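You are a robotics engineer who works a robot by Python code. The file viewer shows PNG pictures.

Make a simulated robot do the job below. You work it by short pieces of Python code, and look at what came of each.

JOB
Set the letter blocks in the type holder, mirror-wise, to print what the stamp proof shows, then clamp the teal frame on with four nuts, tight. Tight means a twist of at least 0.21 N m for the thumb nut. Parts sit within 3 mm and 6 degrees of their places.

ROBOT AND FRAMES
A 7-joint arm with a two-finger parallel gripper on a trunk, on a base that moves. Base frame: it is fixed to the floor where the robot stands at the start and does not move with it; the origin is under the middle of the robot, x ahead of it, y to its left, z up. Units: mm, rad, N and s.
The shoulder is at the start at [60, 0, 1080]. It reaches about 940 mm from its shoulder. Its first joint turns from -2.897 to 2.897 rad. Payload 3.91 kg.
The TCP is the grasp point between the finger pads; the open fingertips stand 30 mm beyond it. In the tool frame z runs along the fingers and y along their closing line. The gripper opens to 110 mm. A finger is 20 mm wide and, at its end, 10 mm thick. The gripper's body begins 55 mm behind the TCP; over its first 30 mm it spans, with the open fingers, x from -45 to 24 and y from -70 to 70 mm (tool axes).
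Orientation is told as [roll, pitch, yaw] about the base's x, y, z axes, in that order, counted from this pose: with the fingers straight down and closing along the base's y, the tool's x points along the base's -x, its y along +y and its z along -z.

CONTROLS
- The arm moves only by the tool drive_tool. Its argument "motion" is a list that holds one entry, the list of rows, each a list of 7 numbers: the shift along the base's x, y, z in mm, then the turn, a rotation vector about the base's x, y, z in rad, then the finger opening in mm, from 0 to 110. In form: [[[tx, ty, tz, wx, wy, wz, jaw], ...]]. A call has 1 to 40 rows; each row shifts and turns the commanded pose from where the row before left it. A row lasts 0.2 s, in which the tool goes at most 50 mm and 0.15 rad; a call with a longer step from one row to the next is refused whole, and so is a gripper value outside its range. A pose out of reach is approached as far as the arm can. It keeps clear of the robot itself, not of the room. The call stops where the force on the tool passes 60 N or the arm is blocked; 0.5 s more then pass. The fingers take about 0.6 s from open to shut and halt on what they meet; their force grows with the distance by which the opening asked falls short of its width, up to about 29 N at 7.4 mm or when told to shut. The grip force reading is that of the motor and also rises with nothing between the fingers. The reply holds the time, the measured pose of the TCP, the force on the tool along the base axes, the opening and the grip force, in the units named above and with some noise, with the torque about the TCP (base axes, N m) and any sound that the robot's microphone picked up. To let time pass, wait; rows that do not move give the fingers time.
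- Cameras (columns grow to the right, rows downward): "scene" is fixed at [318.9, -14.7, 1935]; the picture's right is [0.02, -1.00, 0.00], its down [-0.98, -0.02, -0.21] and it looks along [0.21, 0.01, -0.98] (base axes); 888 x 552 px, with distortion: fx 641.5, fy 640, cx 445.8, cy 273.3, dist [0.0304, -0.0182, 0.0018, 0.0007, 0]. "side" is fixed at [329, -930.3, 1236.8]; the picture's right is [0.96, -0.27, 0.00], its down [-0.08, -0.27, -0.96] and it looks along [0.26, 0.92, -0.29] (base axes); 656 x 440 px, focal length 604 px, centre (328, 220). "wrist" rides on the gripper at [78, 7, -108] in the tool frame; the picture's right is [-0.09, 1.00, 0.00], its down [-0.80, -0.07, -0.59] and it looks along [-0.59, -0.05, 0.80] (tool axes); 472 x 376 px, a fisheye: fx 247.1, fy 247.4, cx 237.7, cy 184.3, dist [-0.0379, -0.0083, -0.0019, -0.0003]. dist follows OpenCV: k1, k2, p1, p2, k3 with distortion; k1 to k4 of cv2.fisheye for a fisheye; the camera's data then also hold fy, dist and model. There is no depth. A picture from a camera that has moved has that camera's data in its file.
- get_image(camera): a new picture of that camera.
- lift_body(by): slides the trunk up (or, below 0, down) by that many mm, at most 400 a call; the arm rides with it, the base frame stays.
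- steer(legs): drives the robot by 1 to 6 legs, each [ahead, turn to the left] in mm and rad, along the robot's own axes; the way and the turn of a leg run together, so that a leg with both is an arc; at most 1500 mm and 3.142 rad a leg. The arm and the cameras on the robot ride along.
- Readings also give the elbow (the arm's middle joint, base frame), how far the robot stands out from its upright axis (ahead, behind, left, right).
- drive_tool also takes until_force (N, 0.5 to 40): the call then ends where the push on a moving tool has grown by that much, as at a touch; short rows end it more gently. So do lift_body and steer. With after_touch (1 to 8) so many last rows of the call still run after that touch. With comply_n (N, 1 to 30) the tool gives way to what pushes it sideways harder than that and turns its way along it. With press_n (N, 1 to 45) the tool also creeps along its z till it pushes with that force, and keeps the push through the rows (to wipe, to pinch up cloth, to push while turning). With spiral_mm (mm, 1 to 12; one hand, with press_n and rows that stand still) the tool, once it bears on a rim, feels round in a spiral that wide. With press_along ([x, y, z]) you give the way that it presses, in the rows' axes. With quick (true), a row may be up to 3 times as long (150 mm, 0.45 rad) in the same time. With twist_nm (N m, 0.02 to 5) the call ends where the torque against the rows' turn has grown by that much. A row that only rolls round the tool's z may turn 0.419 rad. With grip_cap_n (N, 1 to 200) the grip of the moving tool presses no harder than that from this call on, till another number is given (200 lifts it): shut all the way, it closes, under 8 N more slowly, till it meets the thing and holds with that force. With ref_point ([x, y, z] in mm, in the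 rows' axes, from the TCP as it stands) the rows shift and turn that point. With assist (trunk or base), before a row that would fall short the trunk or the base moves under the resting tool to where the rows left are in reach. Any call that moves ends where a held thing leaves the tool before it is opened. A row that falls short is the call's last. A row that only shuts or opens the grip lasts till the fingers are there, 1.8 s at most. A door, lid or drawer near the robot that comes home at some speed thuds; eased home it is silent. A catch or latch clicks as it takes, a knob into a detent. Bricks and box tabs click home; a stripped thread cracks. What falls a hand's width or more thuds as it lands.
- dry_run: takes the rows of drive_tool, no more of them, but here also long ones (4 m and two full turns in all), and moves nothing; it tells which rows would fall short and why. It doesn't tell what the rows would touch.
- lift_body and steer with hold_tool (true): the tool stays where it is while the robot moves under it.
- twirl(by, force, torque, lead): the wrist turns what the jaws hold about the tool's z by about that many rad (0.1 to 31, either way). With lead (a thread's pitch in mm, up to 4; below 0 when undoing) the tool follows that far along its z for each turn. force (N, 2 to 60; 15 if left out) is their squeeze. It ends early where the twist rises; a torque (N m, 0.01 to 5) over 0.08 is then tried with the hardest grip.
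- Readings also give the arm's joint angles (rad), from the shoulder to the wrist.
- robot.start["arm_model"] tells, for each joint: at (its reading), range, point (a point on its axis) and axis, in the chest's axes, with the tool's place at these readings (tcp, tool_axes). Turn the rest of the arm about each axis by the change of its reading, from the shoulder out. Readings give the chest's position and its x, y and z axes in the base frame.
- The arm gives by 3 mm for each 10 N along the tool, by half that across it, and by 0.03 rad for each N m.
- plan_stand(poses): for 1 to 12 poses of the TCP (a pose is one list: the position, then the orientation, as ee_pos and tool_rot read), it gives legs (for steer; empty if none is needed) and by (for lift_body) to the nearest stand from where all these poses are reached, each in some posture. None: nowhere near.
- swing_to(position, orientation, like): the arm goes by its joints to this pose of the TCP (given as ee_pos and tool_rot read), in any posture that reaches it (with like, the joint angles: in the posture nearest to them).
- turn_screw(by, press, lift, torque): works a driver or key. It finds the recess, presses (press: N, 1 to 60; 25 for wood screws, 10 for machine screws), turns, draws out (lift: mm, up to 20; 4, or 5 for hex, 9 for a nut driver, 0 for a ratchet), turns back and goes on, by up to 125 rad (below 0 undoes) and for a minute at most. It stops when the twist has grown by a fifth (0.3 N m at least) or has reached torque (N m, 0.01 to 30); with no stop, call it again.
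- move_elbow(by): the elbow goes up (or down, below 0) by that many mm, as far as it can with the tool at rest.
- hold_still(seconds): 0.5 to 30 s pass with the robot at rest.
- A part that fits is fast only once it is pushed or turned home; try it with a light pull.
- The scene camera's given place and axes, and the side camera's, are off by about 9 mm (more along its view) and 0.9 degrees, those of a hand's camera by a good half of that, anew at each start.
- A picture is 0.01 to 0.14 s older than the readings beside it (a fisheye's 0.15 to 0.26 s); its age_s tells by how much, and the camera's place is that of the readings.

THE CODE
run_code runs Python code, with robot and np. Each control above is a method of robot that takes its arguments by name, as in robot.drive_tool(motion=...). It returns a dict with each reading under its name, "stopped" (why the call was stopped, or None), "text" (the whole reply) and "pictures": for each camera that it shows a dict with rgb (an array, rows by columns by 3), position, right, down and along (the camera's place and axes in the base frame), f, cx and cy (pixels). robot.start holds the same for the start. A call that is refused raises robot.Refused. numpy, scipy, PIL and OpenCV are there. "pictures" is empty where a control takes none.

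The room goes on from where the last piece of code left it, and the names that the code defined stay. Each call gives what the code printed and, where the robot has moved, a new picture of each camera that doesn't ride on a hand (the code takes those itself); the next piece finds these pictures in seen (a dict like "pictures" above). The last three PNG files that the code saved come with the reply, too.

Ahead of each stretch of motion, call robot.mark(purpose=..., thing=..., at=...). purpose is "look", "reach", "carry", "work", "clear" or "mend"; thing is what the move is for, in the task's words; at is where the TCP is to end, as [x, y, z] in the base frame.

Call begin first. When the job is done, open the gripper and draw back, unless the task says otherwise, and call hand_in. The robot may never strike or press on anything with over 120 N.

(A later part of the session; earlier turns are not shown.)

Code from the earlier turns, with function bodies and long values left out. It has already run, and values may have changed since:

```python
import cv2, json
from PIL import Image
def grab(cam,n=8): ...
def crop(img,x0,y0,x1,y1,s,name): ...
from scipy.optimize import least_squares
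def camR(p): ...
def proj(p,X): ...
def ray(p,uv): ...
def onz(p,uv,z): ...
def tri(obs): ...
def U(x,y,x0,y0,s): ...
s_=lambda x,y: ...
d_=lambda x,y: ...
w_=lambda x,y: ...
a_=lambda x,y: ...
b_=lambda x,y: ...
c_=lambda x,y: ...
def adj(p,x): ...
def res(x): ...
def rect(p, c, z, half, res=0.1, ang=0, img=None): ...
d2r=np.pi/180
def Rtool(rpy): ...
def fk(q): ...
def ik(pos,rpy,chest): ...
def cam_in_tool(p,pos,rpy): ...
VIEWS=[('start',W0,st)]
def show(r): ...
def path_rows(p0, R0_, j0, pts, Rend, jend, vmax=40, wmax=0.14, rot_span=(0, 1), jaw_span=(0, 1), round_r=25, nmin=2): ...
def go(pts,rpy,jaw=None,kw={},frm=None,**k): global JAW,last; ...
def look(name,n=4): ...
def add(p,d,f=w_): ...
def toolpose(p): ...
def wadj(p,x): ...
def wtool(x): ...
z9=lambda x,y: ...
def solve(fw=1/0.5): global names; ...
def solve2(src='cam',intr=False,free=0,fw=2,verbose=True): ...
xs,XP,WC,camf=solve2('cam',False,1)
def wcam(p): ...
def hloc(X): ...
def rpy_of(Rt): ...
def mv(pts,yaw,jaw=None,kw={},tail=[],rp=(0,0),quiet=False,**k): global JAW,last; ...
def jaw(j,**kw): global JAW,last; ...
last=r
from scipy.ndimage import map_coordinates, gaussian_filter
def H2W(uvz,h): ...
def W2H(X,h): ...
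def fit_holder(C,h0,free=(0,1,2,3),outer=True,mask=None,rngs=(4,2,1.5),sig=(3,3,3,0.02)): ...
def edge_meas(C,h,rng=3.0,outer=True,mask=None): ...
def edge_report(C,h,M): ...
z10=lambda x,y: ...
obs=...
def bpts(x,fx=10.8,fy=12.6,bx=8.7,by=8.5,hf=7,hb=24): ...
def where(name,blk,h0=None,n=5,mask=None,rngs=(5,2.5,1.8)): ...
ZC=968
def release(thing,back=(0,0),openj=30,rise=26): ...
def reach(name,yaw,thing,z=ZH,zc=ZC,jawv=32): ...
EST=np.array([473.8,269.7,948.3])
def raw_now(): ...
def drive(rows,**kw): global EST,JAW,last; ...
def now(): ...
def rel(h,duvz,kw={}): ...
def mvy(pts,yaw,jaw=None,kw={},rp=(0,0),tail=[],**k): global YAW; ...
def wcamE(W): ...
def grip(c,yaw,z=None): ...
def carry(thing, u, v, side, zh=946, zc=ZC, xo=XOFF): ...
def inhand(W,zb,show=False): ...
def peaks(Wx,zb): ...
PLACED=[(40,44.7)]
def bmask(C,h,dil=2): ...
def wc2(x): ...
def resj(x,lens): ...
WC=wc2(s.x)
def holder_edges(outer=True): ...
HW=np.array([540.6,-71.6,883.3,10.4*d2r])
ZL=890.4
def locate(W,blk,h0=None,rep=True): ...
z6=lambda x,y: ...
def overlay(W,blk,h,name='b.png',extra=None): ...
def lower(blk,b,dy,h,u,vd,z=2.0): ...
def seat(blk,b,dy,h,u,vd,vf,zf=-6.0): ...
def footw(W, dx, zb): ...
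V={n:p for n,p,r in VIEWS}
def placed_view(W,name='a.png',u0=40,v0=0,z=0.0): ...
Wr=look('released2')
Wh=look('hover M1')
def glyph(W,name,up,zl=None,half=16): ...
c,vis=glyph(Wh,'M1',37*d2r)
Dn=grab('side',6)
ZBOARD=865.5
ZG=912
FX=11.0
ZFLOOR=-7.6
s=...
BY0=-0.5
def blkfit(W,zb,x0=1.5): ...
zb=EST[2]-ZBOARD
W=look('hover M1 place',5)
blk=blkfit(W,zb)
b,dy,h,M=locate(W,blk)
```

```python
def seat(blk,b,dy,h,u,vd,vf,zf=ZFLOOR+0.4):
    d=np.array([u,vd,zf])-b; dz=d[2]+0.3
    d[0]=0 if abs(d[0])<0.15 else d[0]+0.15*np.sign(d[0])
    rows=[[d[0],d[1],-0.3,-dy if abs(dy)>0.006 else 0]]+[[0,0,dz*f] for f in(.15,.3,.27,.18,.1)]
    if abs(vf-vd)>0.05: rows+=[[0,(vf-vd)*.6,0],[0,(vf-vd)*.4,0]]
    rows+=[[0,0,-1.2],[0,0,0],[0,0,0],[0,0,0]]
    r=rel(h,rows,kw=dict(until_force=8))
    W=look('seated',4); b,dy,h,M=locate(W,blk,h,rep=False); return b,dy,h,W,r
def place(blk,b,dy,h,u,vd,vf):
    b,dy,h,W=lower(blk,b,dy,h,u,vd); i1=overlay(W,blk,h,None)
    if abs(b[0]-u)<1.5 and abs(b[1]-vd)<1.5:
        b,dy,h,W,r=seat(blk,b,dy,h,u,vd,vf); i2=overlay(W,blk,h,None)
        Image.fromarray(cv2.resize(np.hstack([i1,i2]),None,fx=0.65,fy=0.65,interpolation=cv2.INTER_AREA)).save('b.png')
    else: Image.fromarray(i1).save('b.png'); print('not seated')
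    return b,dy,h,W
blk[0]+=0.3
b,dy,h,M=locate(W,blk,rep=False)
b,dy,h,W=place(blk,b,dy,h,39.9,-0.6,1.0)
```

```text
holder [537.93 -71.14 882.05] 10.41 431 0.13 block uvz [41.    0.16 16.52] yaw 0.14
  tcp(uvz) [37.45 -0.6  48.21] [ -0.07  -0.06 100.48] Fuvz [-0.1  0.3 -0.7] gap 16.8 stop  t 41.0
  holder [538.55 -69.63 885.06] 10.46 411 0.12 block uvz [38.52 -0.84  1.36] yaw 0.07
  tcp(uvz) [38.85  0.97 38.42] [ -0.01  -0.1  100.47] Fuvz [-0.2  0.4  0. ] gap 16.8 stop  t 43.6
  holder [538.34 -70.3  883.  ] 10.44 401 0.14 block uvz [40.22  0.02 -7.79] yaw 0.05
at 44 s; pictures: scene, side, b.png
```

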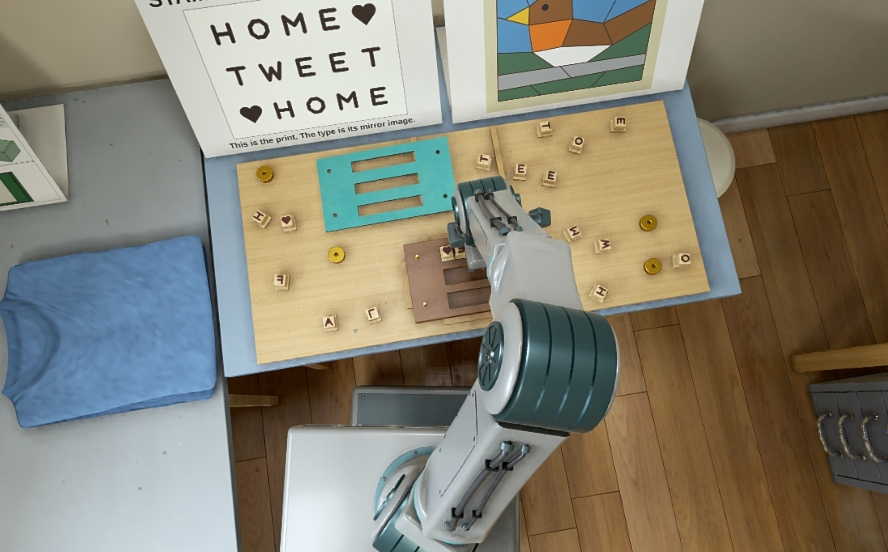

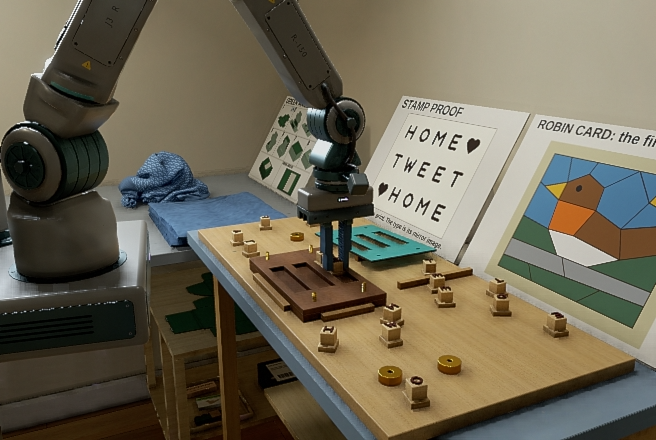

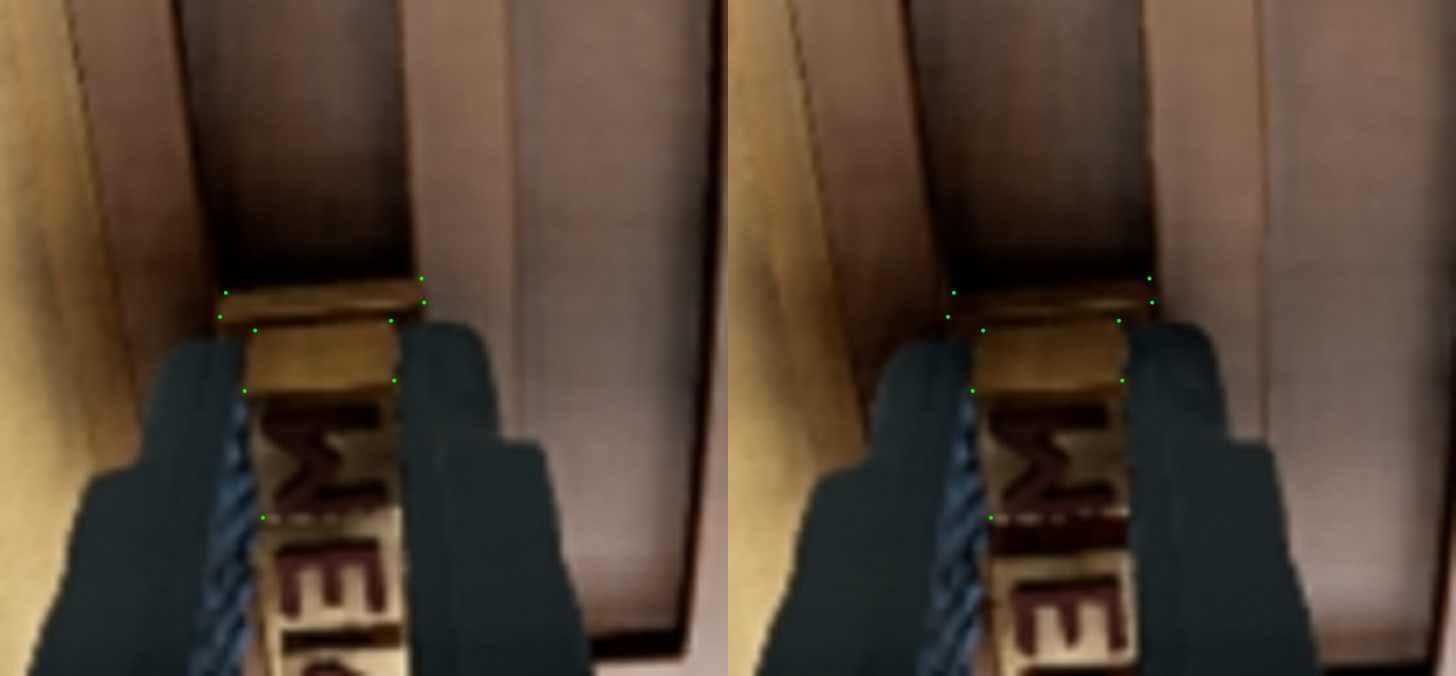

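```python
STILL=[[0,0,0]]*2
r=rel(h,[[0,0.7,-0.3],[0,0.5,-0.4],[0,0,0],[0,0,0],[0,0,0]])
W=look('seated',3); b,dy,h,M=locate(W,blk,h,rep=False)
def release(thing,back=(0,0),openj=30,rise=26):
    p,a=now(); robot.mark(purpose='clear',thing=thing,at=[p[0],p[1],p[2]+rise])
    rows=([[back[0],back[1],0.2]] if any(back) else [])+[[0,0,0,0,openj],[0,0,rise*0.3],[0,0,rise*0.45],[0,0,rise*0.25]]
    return rel(HW,rows)
def reach(name,yaw,thing,z=948,zc=ZC,jawv=32):
    c=XP[name]; robot.mark(purpose='reach',thing=thing,at=[c[0],c[1],ZG]); p,a=now()
    return mvy([[p[0],p[1],max(zc,p[2]+1)],[c[0],c[1],zc],[c[0],c[1],z]],yaw,jawv,rot_span=(0.03,0.93),round_r=30,tail=[[0,0,0,0,0,0,jawv]])
def carry(thing,u,v,side,zh=946,zc=ZC,xo=1.5):
    yaw=HW[3]+side*np.pi/2; tg=H2W([u-(2.0 if side>0 else 0.0),v+side*xo],HW)[0]; p,a=now()
    robot.mark(purpose='carry',thing=thing,at=[tg[0],tg[1],923])
    return mvy([[p[0],p[1],zc],[tg[0],tg[1],zc],[tg[0],tg[1],zh]],yaw,rot_span=(0.12,0.92),round_r=22,tail=[[0,0,0,0,0,0,0]]*2)
def lower(blk,b,dy,h,u,vd,z=2.0):
    d=np.array([u,vd,z])-b
    rel(h,[[d[0]*.6,d[1]*.6,d[2]*.3,-dy if abs(dy)>0.004 else 0],[d[0]*.4,d[1]*.4,d[2]*.45],[0,0,d[2]*.25]]+STILL)
    W=look('rim',4); b,dy,h,M=locate(W,blk,h,rep=False); return b,dy,h,W
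PLACED.append((40,0.9))
release('letter block M')
Wr=look('released3'); placed_view(Wr)
reach('O1',73*d2r,'letter block O')
Wh=look('hover O1'); c,vis=glyph(Wh,'O1',-17*d2r); Image.fromarray(vis).save('b.png'); crop(Wh['rgb'],0,0,472,260,3,'c.png')
```

```text
tcp(uvz) [38.76  1.86 37.92] [  0.02  -0.11 100.46] Fuvz [-0.5 -0.3  0.2] gap 16.8 stop  t 44.7
  holder [538.55 -70.25 884.07] 10.44 402 0.14 block uvz [40.24  1.01 -7.84] yaw 0.05
  tcp(uvz) [38.77  1.74 64.02] [  0.02  -0.02 100.46] Fuvz [-0.7  0.4  0.3] gap 29.9 stop  t 46.2
at [ 772.4  -240.09  947.85] [ 0.08 -0.06 72.85] err [-0.23  0.16 -0.15] F [0.5, -0.5, 0.1] gap 32.0 stop None t 48.6 q [0.578, 0.911, 0.361, 1.201, -0.321, 1.086, -1.468]
  glyph O1 [ 771.  -242.9] shift [-1.6 -2.6] size 13.0 13.1
at 49 s; pictures: scene, side, a.png, b.png, c.png
```

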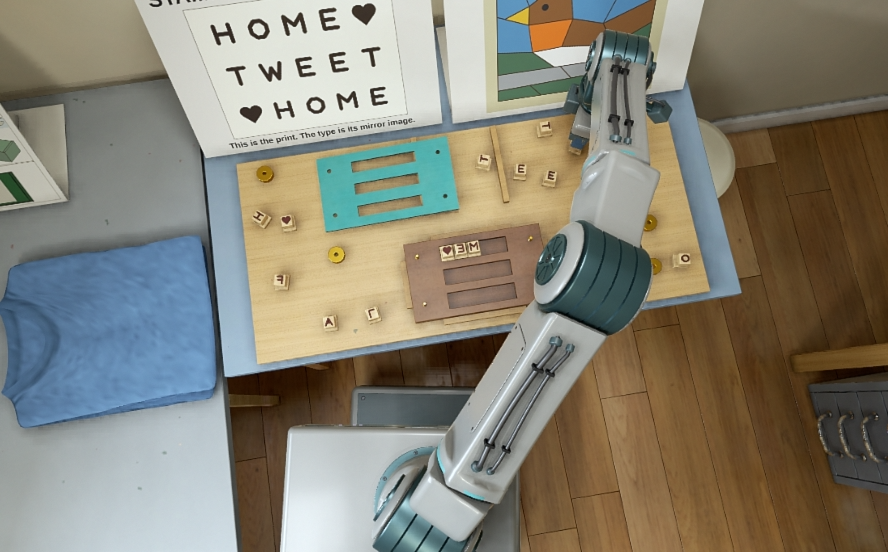

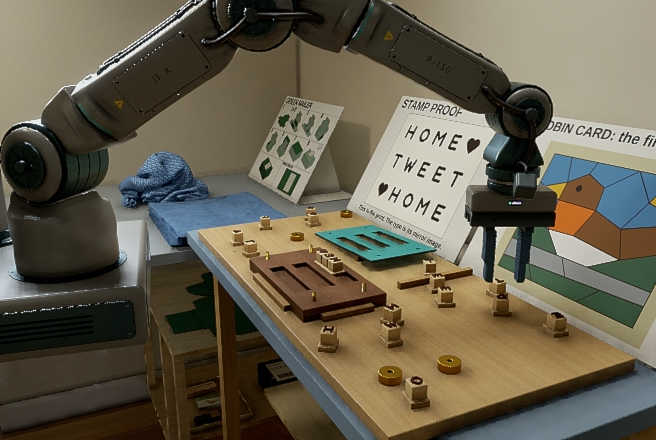

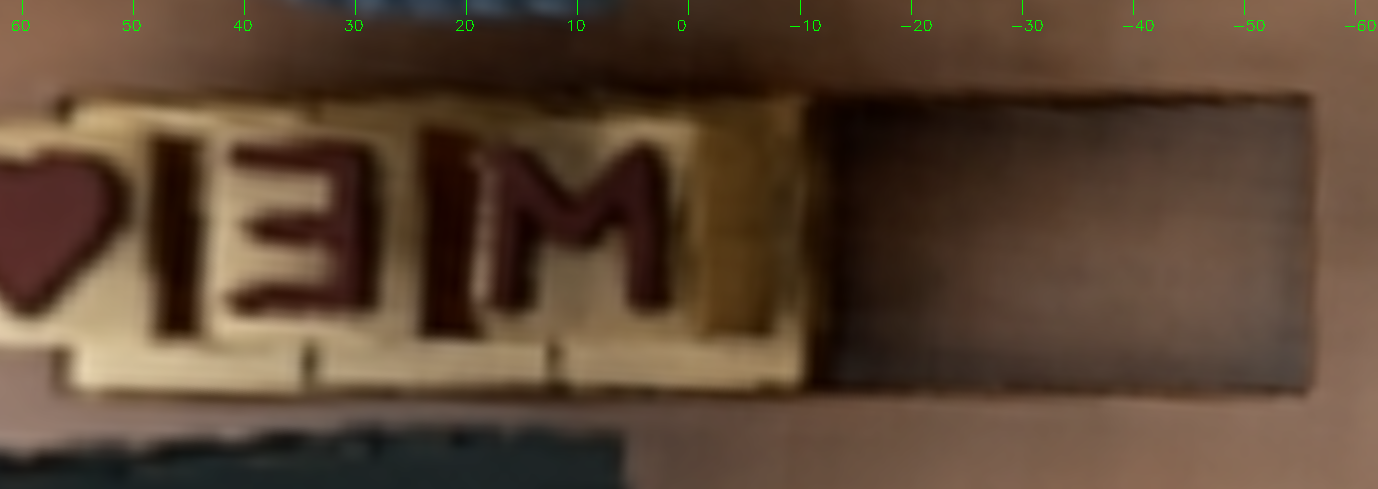

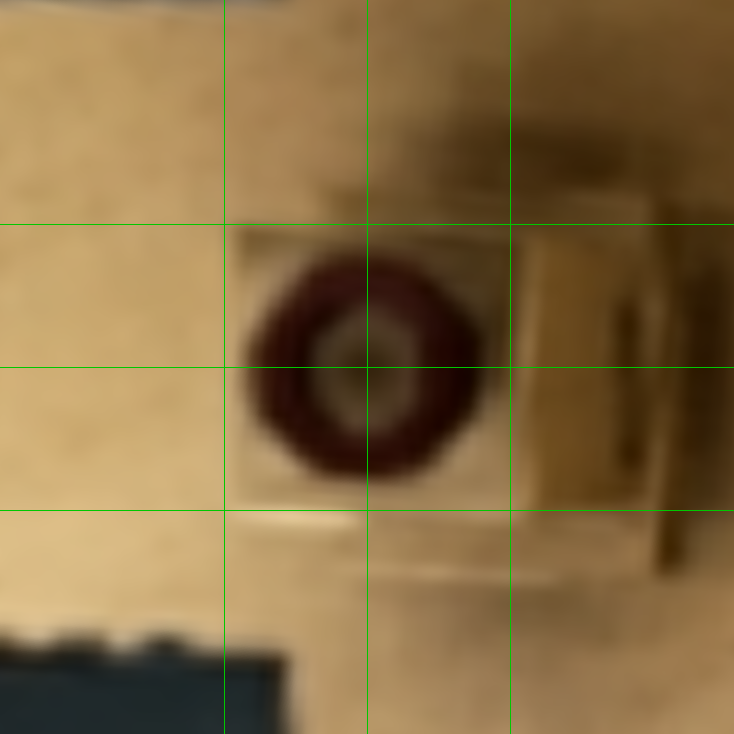

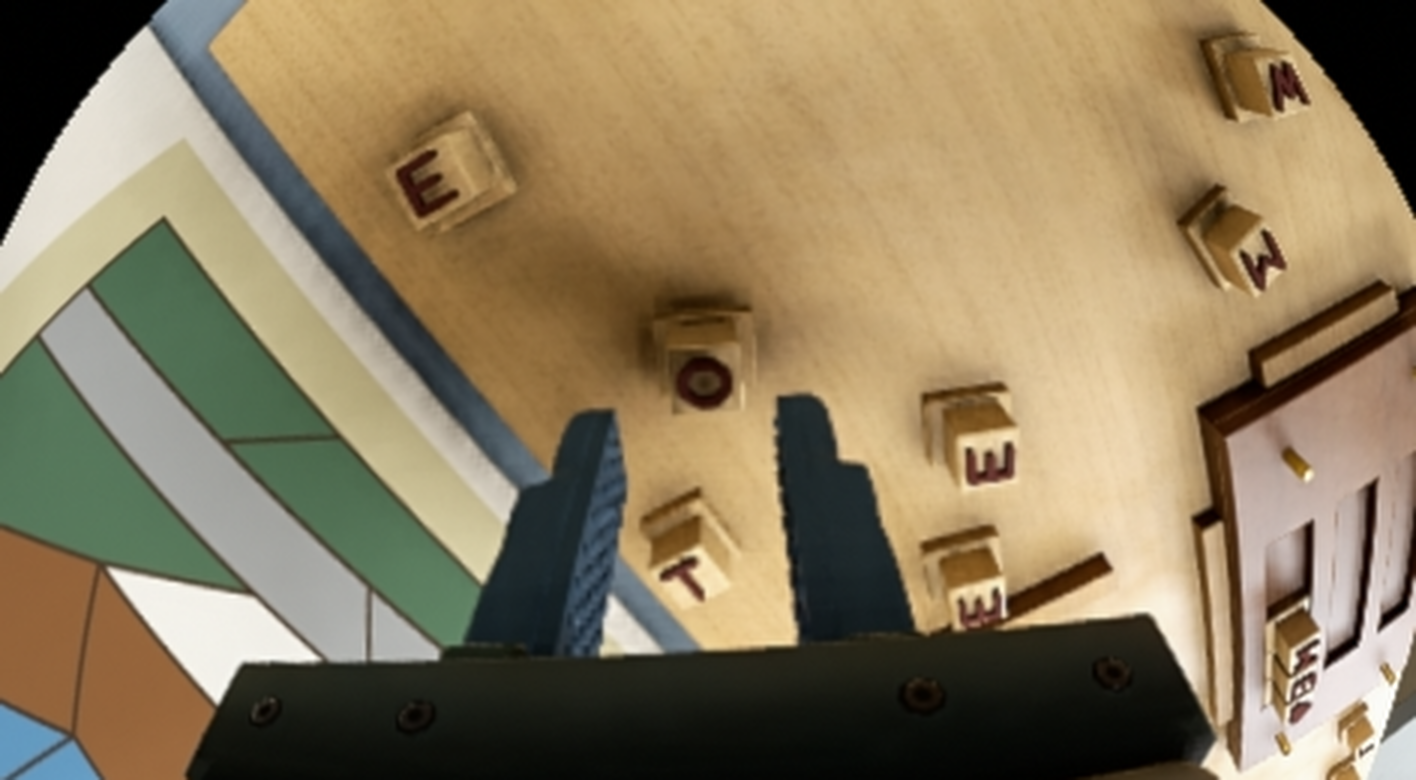

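```python
def fetch(c,yaw,thing,u,v,side,xo=1.5):
    grip(c,yaw); zb=EST[2]-ZBOARD
    assert 16<last['finger_gap']<18.5
    carry(thing,u,v,side,xo=xo)
    W=look('hover place',5); blk=blkfit(W,zb); blk[0]+=0.25
    b,dy,h,M=locate(W,blk); overlay(W,blk,h,'a.png'); return blk,b,dy,h,W
XOFF=2.5
blk,b,dy,h,W=fetch(c,71.5*d2r,'letter block O',40,-23.2,1)
```

```text
at [ 772.1  -240.31  911.88] [ 0.1  -0.05 71.69] err [ 0.32  0.2  -0.12] F [-0.2, 0.2, -0.1] gap 17.0 stop None t 50.3 q [0.571, 0.958, 0.344, 1.213, -0.328, 1.025, -1.442]
at [582.16 -85.28 946.42] [  0.17  -0.04 100.09] err [0.26 0.8  0.42] F [0.2, -0.4, 0.5] gap 17.0 stop None t 53.0 q [0.668, 0.449, 0.548, 2.133, -0.377, 0.656, -1.607]
  in hand x 1.95 foot width 26.28 y -0.88 z 46.4
  holder [540.35 -71.54 883.28] 10.39 407 0.13 block uvz [ 39.61 -22.57  17.13] yaw -0.31
{0: (11, -0.02), 1: (12, 0.04), 3: (12, -0.15), 4: (17, -0.07), 5: (55, 0.0), 6: (3, 0.68), 7: (12, 0.07), 8: (55, -0.14), 9: (55, -0.06), 10: (12, 0.45), 11: (12, 0.15), 12: (46, 0.02), 13: (92, -0.07), 15: (13, -0.05)}
at 53 s; pictures: scene, side, a.png
```

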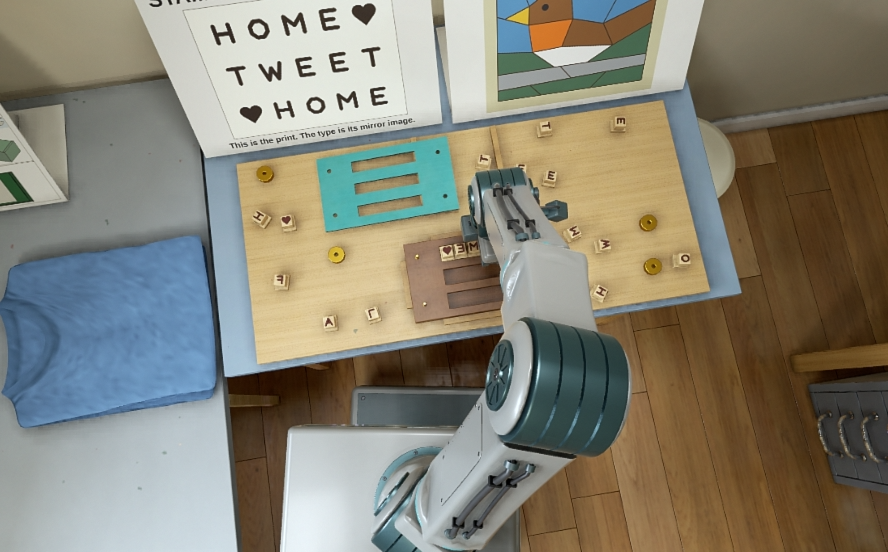

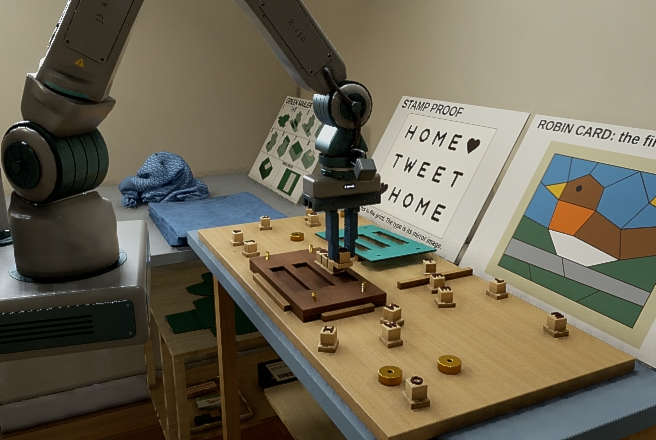

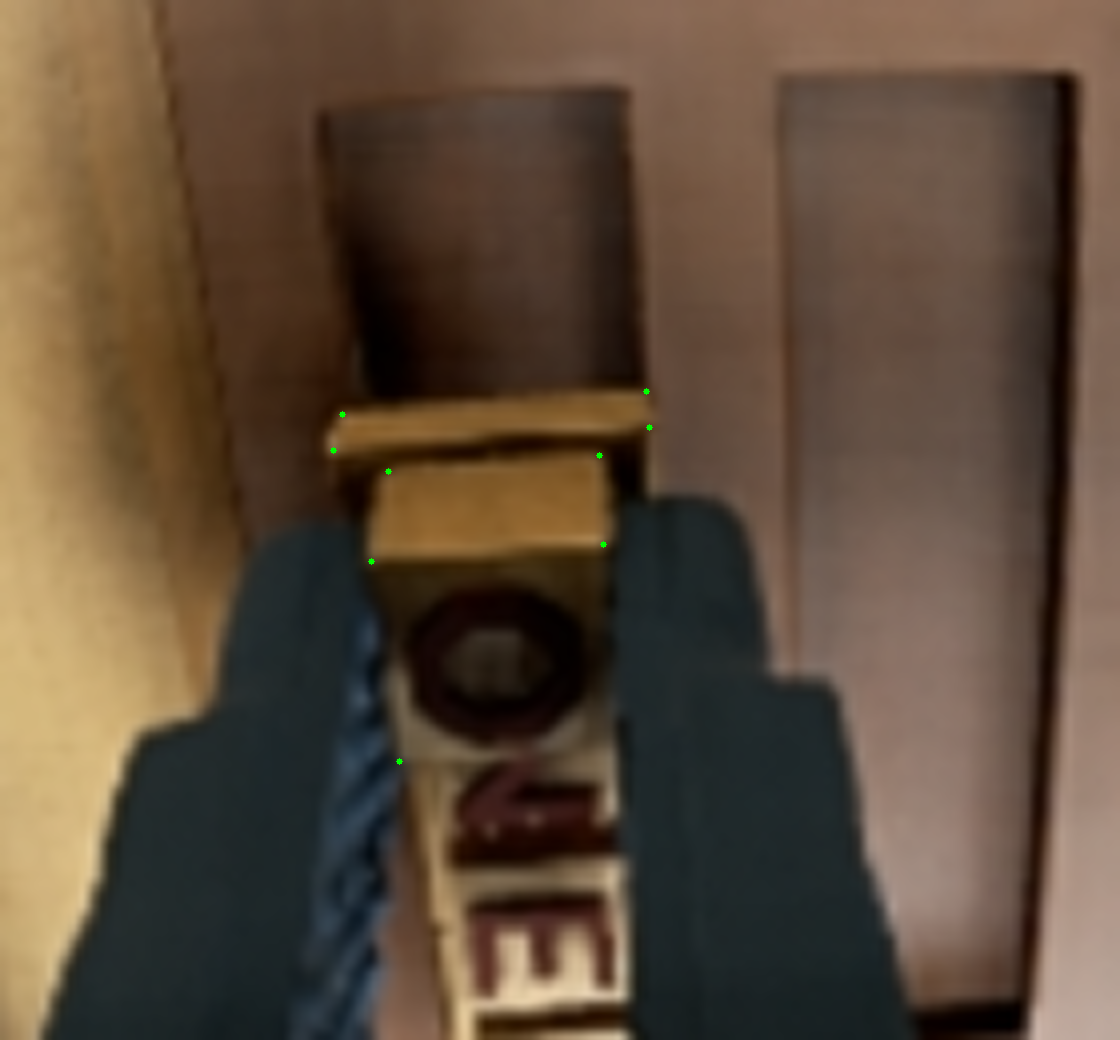

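```python
def seat(blk,b,dy,h,u,vd,vf,zf=ZFLOOR+0.4,press=1.9):
    d=np.array([u,vd,zf])-b; dz=d[2]+0.3
    d[0]=0 if abs(d[0])<0.15 else d[0]+0.1*np.sign(d[0])
    rows=[[d[0],d[1],-0.3,-dy if abs(dy)>0.006 else 0]]+[[0,0,dz*f] for f in(.15,.3,.27,.18,.1)]
    if abs(vf-vd)>0.05: ex=(vf-vd)+0.5*np.sign(vf-vd); rows+=[[0,ex*.6,0],[0,ex*.4,0]]
    rows+=[[0,0,-press*.6],[0,0,-press*.4],[0,0,0],[0,0,0],[0,0,0]]
    r=rel(h,rows,kw=dict(until_force=8))
    W=look('seated',4); b,dy,h,M=locate(W,blk,h,rep=False); return b,dy,h,W,r
b,dy,h,W=place(blk,b,dy,h,39.9,-22.8,-21.1)
```

```text
tcp(uvz) [ 38.77 -21.27  48.21] [  0.12  -0.13 100.65] Fuvz [-0.1  0.1 -0.5] gap 17.0 stop  t 54.0
  holder [538.98 -70.97 884.42] 10.41 370 0.13 block uvz [ 40.25 -24.22   1.59] yaw 0.17
  tcp(uvz) [ 37.52 -19.01  39.65] [  0.04   0.07 100.53] Fuvz [ 1.8 -1.9  7. ] gap 17.0 stop stopped in row 12: the force on the tool t 57.0
  holder [538.24 -70.41 883.41] 10.4 344 0.12 block uvz [ 39.63 -23.06  -7.38] yaw 0.06
at 57 s; pictures: scene, side, b.png
```

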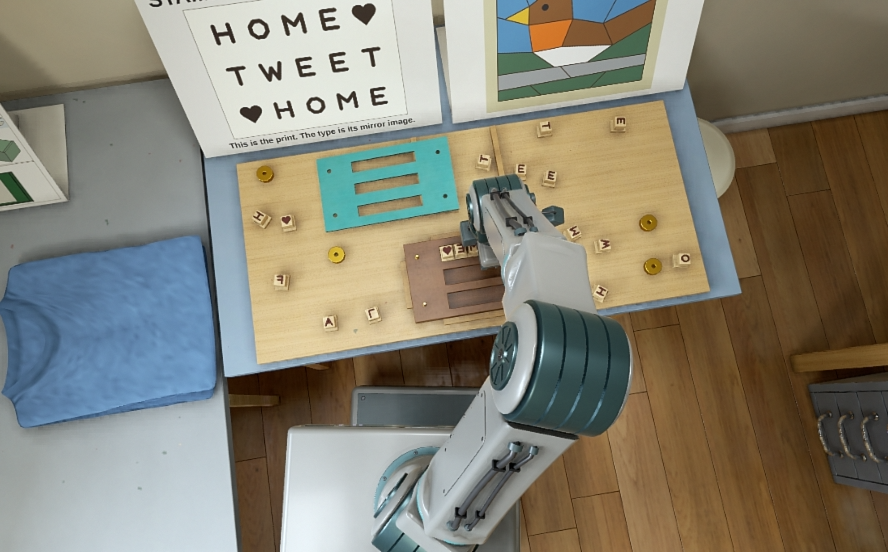

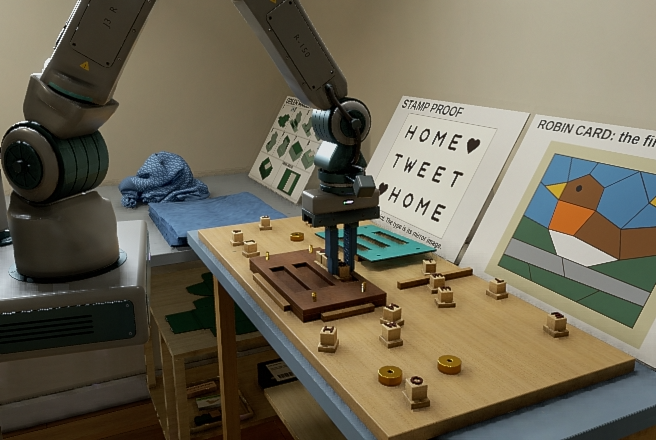

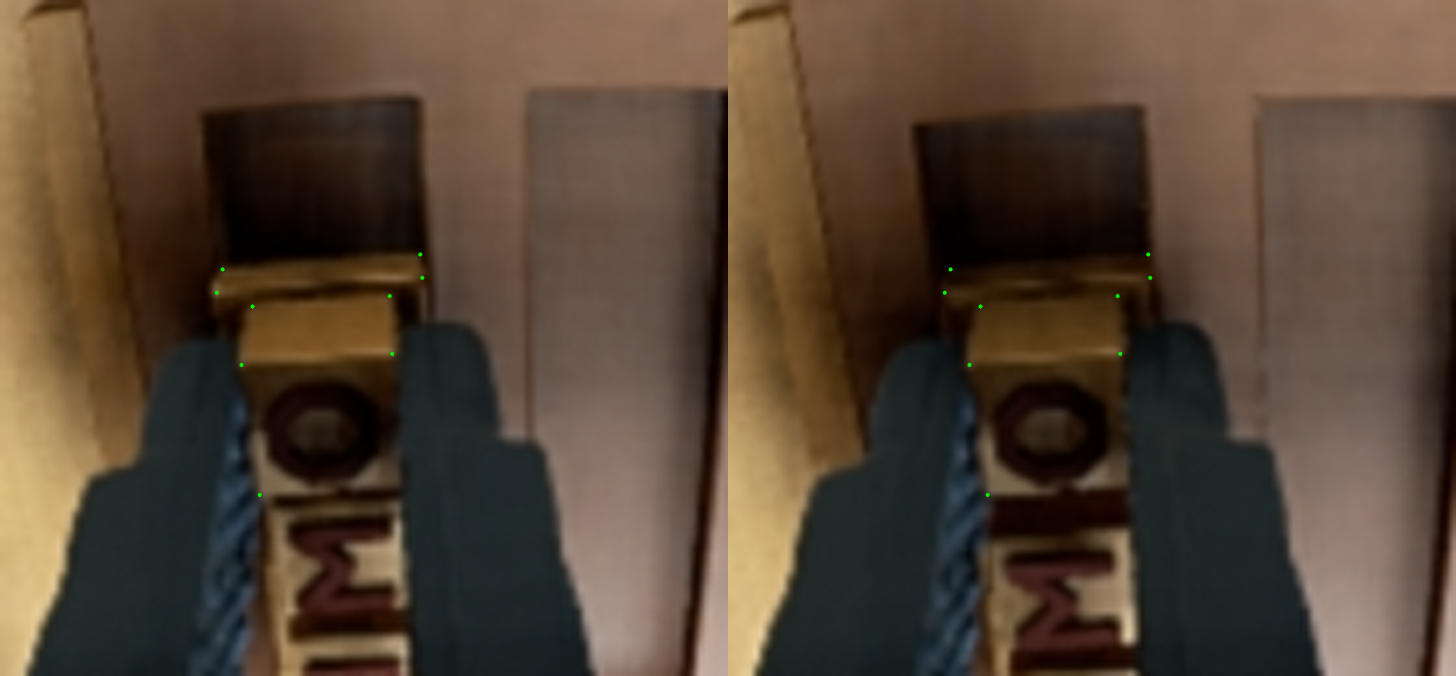

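```python
r=rel(h,[[0,0,1.4],[0.2,0.3,1.0],[0,0.7,0],[0,0.6,0],[0,0,0],[0,0,0],[0,0,0]])
W=look('seated',3); b,dy,h,M=locate(W,blk,h,rep=False); overlay(W,blk,h)
```

```text
tcp(uvz) [ 37.92 -17.25  42.11] [  0.03   0.04 100.56] Fuvz [ 0.2  0.2 -0.1] gap 17.0 stop  t 58.4
  holder [539.07 -68.99 884.91] 10.41 354 0.14 block uvz [ 39.98 -21.05  -5.19] yaw 0.1
at 58 s; pictures: scene, side, b.png
```

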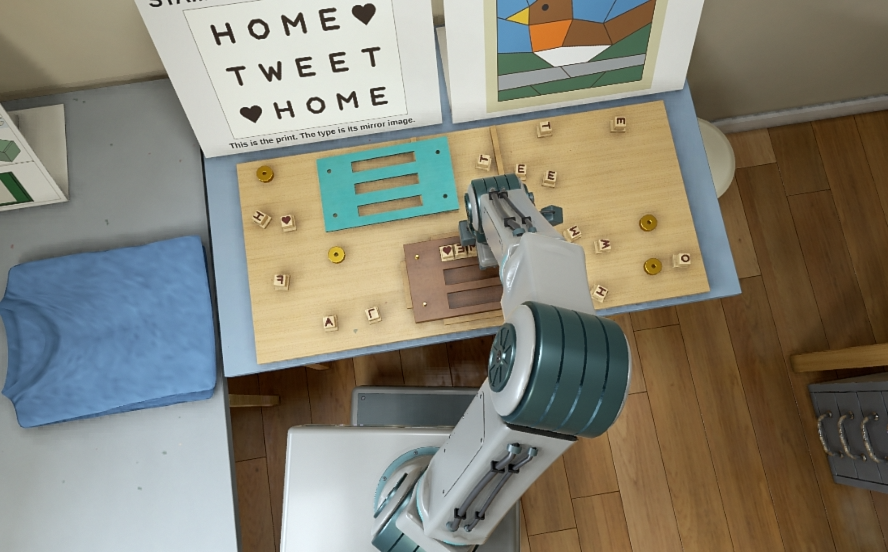

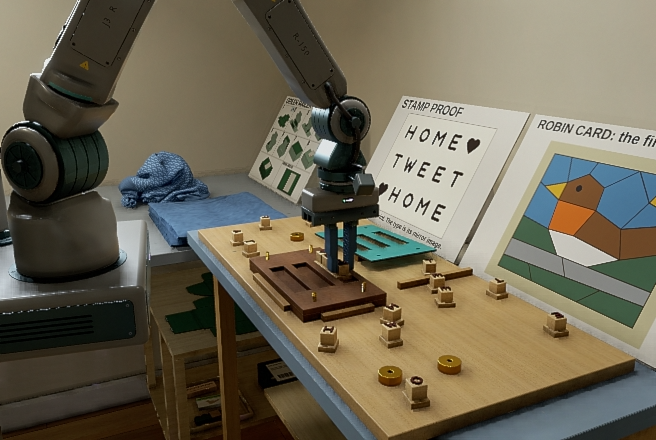

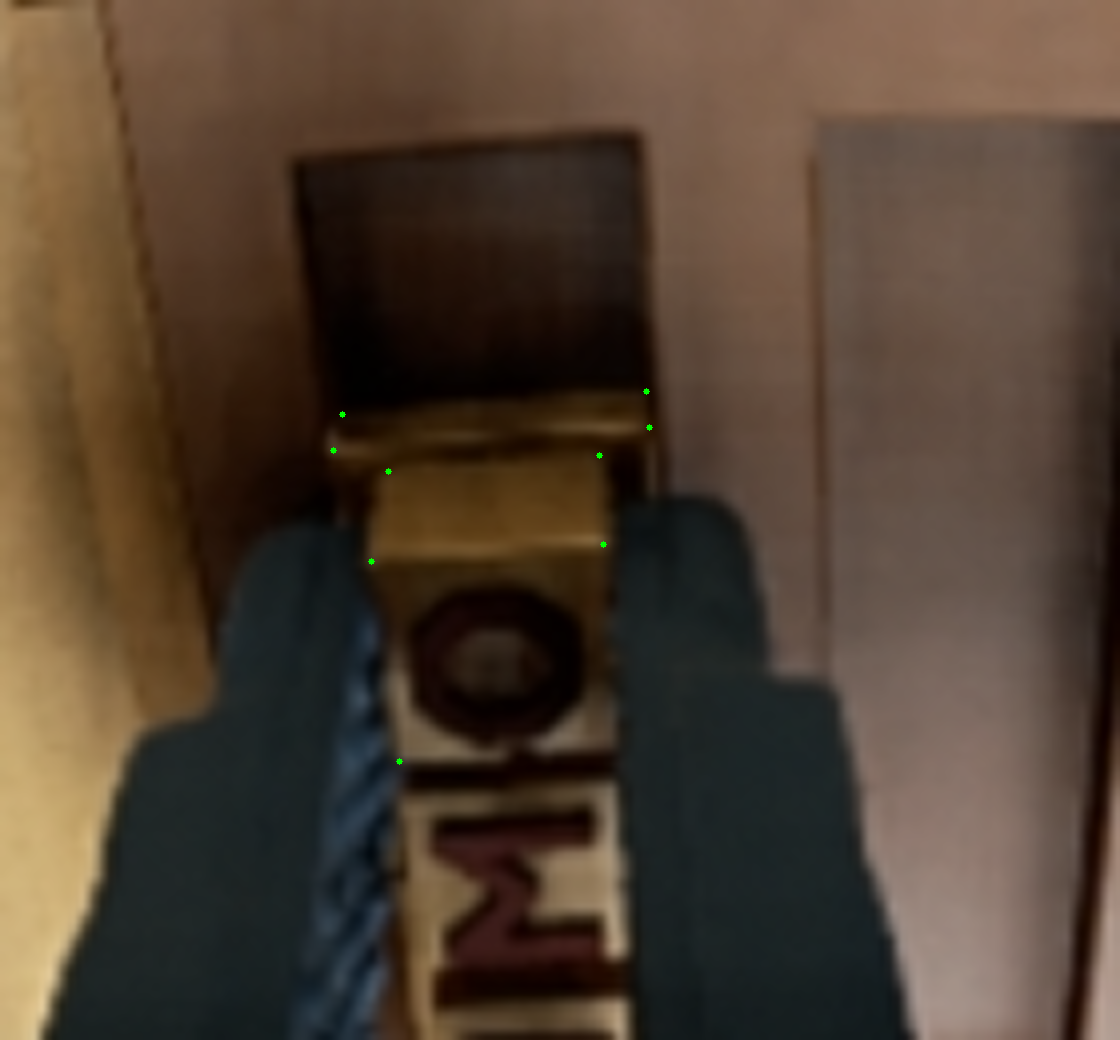

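```python
rel(h,[[0,0,-1.2],[0,0,-0.7]])
PLACED.append((40,-21.3))
release('letter block O')
Wr=look('released4'); placed_view(Wr)
reach('H1',150*d2r,'letter block H')
Wh=look('hover H1'); c,vis=glyph(Wh,'H1',60*d2r); Image.fromarray(vis).save('b.png'); crop(Wh['rgb'],0,0,472,260,3,'c.png')
```

```text
tcp(uvz) [ 37.97 -17.34  40.26] [  0.13   0.07 100.48] Fuvz [-0.9 -0.3  0.9] gap 17.0 stop  t 59.0
  tcp(uvz) [ 38.36 -17.54  66.06] [ -0.01  -0.01 100.56] Fuvz [ 0.4  0.1 -0.4] gap 30.0 stop  t 60.6
at [626.63 295.46 948.1 ] [  0.05  -0.13 149.94] err [-0.07 -0.04  0.1 ] F [0.1, 0.2, 0.4] gap 32.0 stop None t 63.6 q [-0.084, 0.757, 0.719, 1.684, -0.597, 0.934, -1.581]
  glyph H1 [627.1 294.7] shift [ 0.4 -0.8] size 13.0 12.0
at 64 s; pictures: scene, side, a.png, b.png, c.png
```

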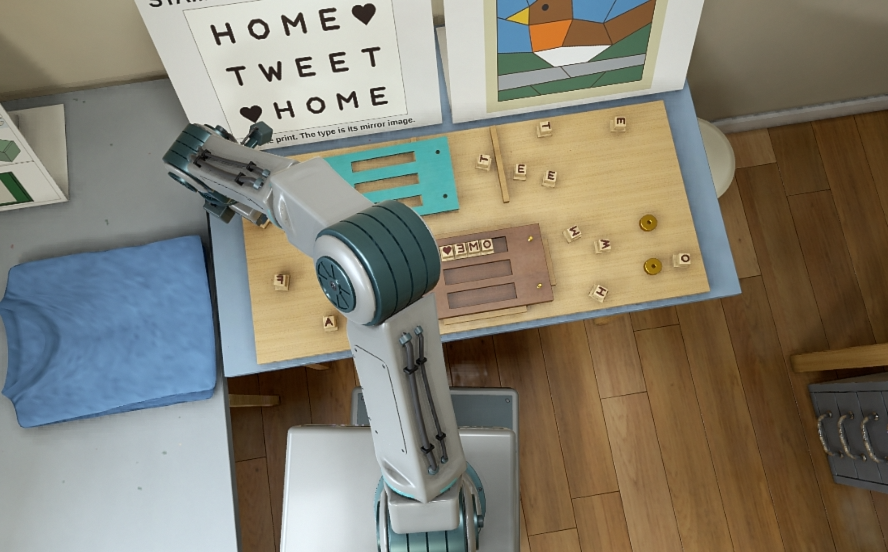

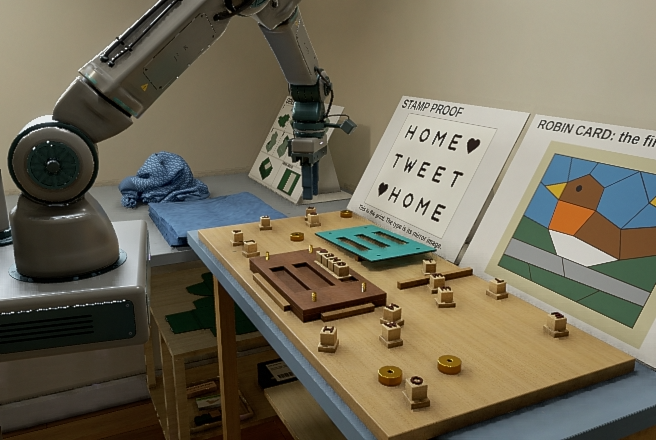

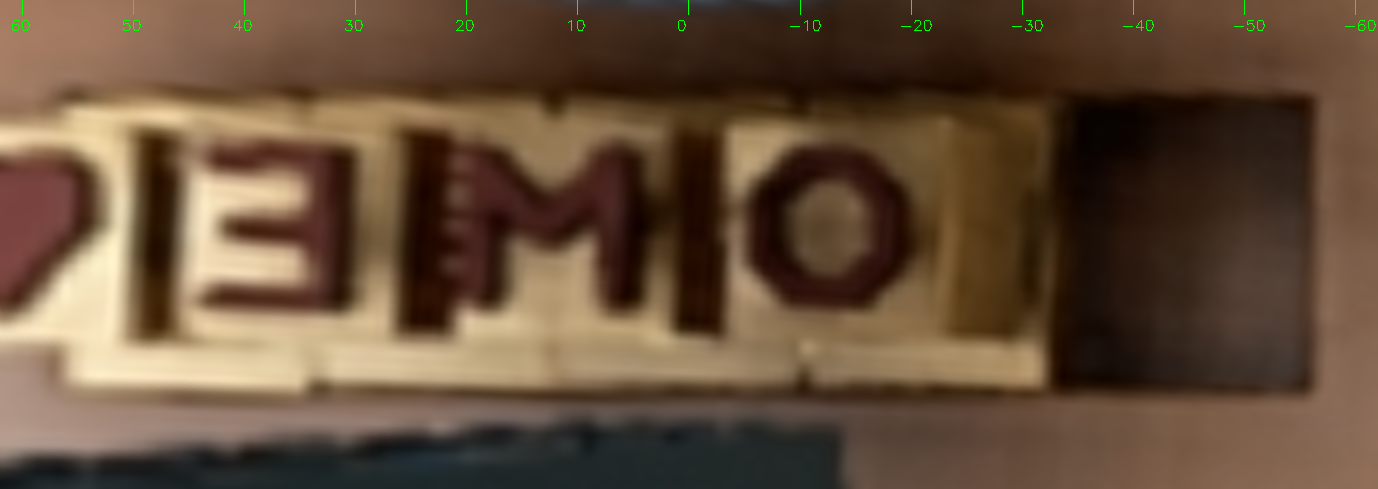

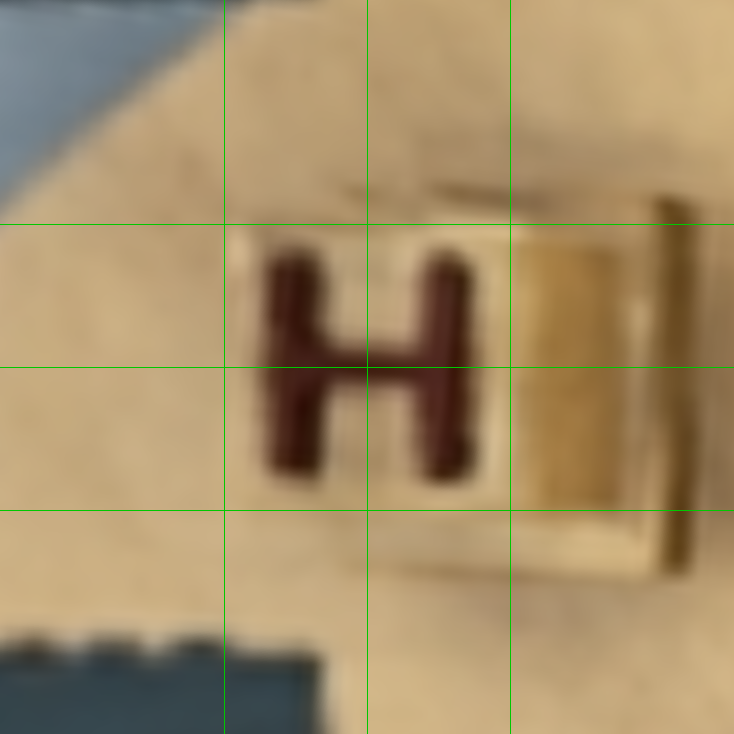

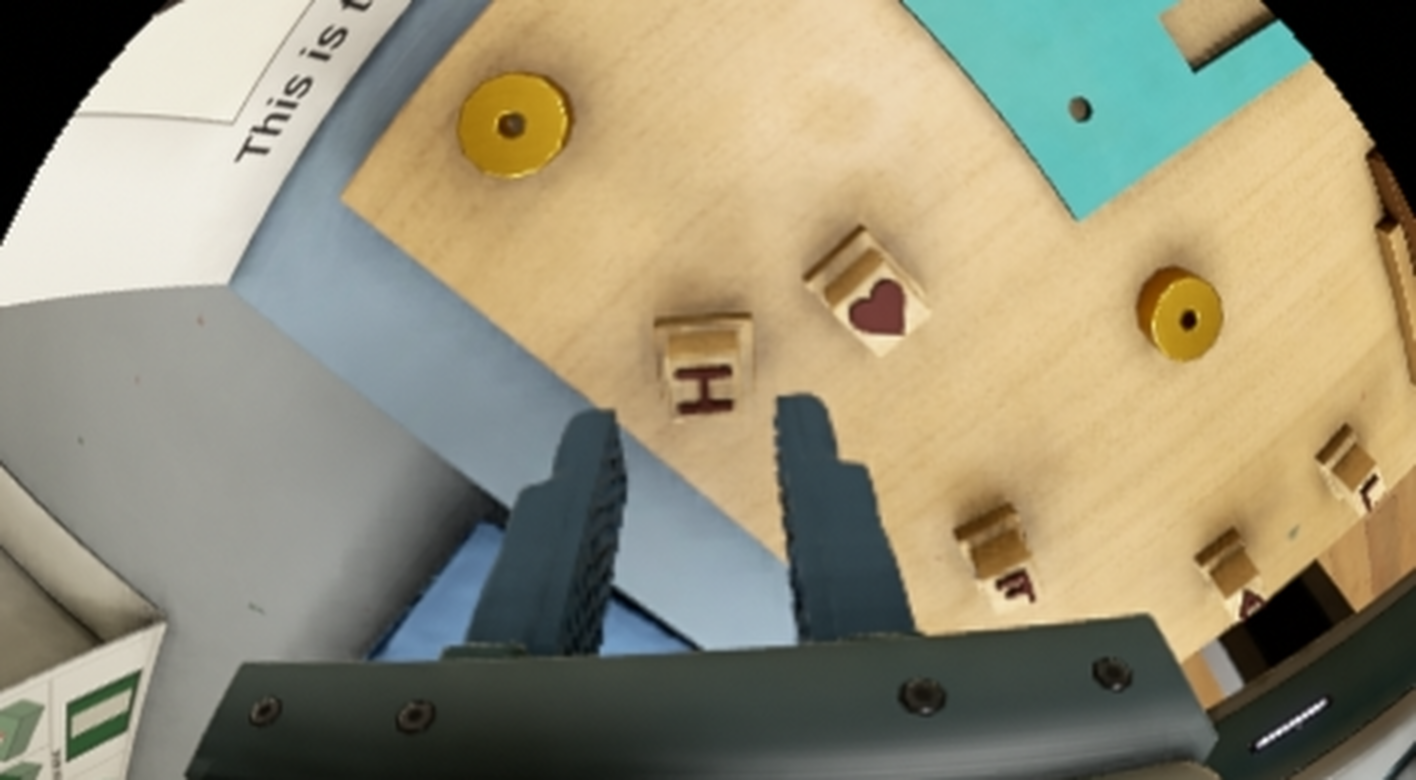

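```python
blk,b,dy,h,W=fetch(c,149.5*d2r,'letter block H',40,-44.9,1)
if abs(b[0]-40)<4 and abs(b[1]+44.4)<4:
    b,dy,h,W=lower(blk,b,dy,h,39.9,-44.3); overlay(W,blk,h,'b.png')
```

```text
at [625.19 296.15 912.31] [ -0.15   0.27 149.41] err [0.22 0.14 0.31] F [-0.1, -0.1, 0.9] gap 17.0 stop None t 65.3 q [-0.113, 0.803, 0.674, 1.705, -0.639, 0.86, -1.536]
at [ 585.41 -107.36  945.64] [  0.05   0.04 100.64] err [-0.4   0.07 -0.36] F [0.3, -0.2, 0.9] gap 17.0 stop None t 68.5 q [0.712, 0.468, 0.541, 2.107, -0.386, 0.665, -1.667]
  in hand x 1.1 foot width 25.43 y -0.62 z 46.8
  holder [538.52 -70.44 882.71] 10.46 285 0.14 block uvz [ 38.96 -46.03  15.44] yaw 0.26
{4: (4, 0.19), 5: (50, -0.1), 7: (12, 0.1), 8: (45, -0.2), 9: (50, -0.0), 11: (12, -0.07), 12: (33, -0.02), 13: (79, 0.01)}
  tcp(uvz) [ 38.42 -41.61  48.7 ] [  0.02  -0.   100.15] Fuvz [ 0.1 -0.  -0. ] gap 17.0 stop  t 69.6
  holder [538.   -69.75 883.76] 10.37 257 0.12 block uvz [ 39.69 -44.48   1.31] yaw -0.23
at 70 s; pictures: scene, side, a.png, b.png
```

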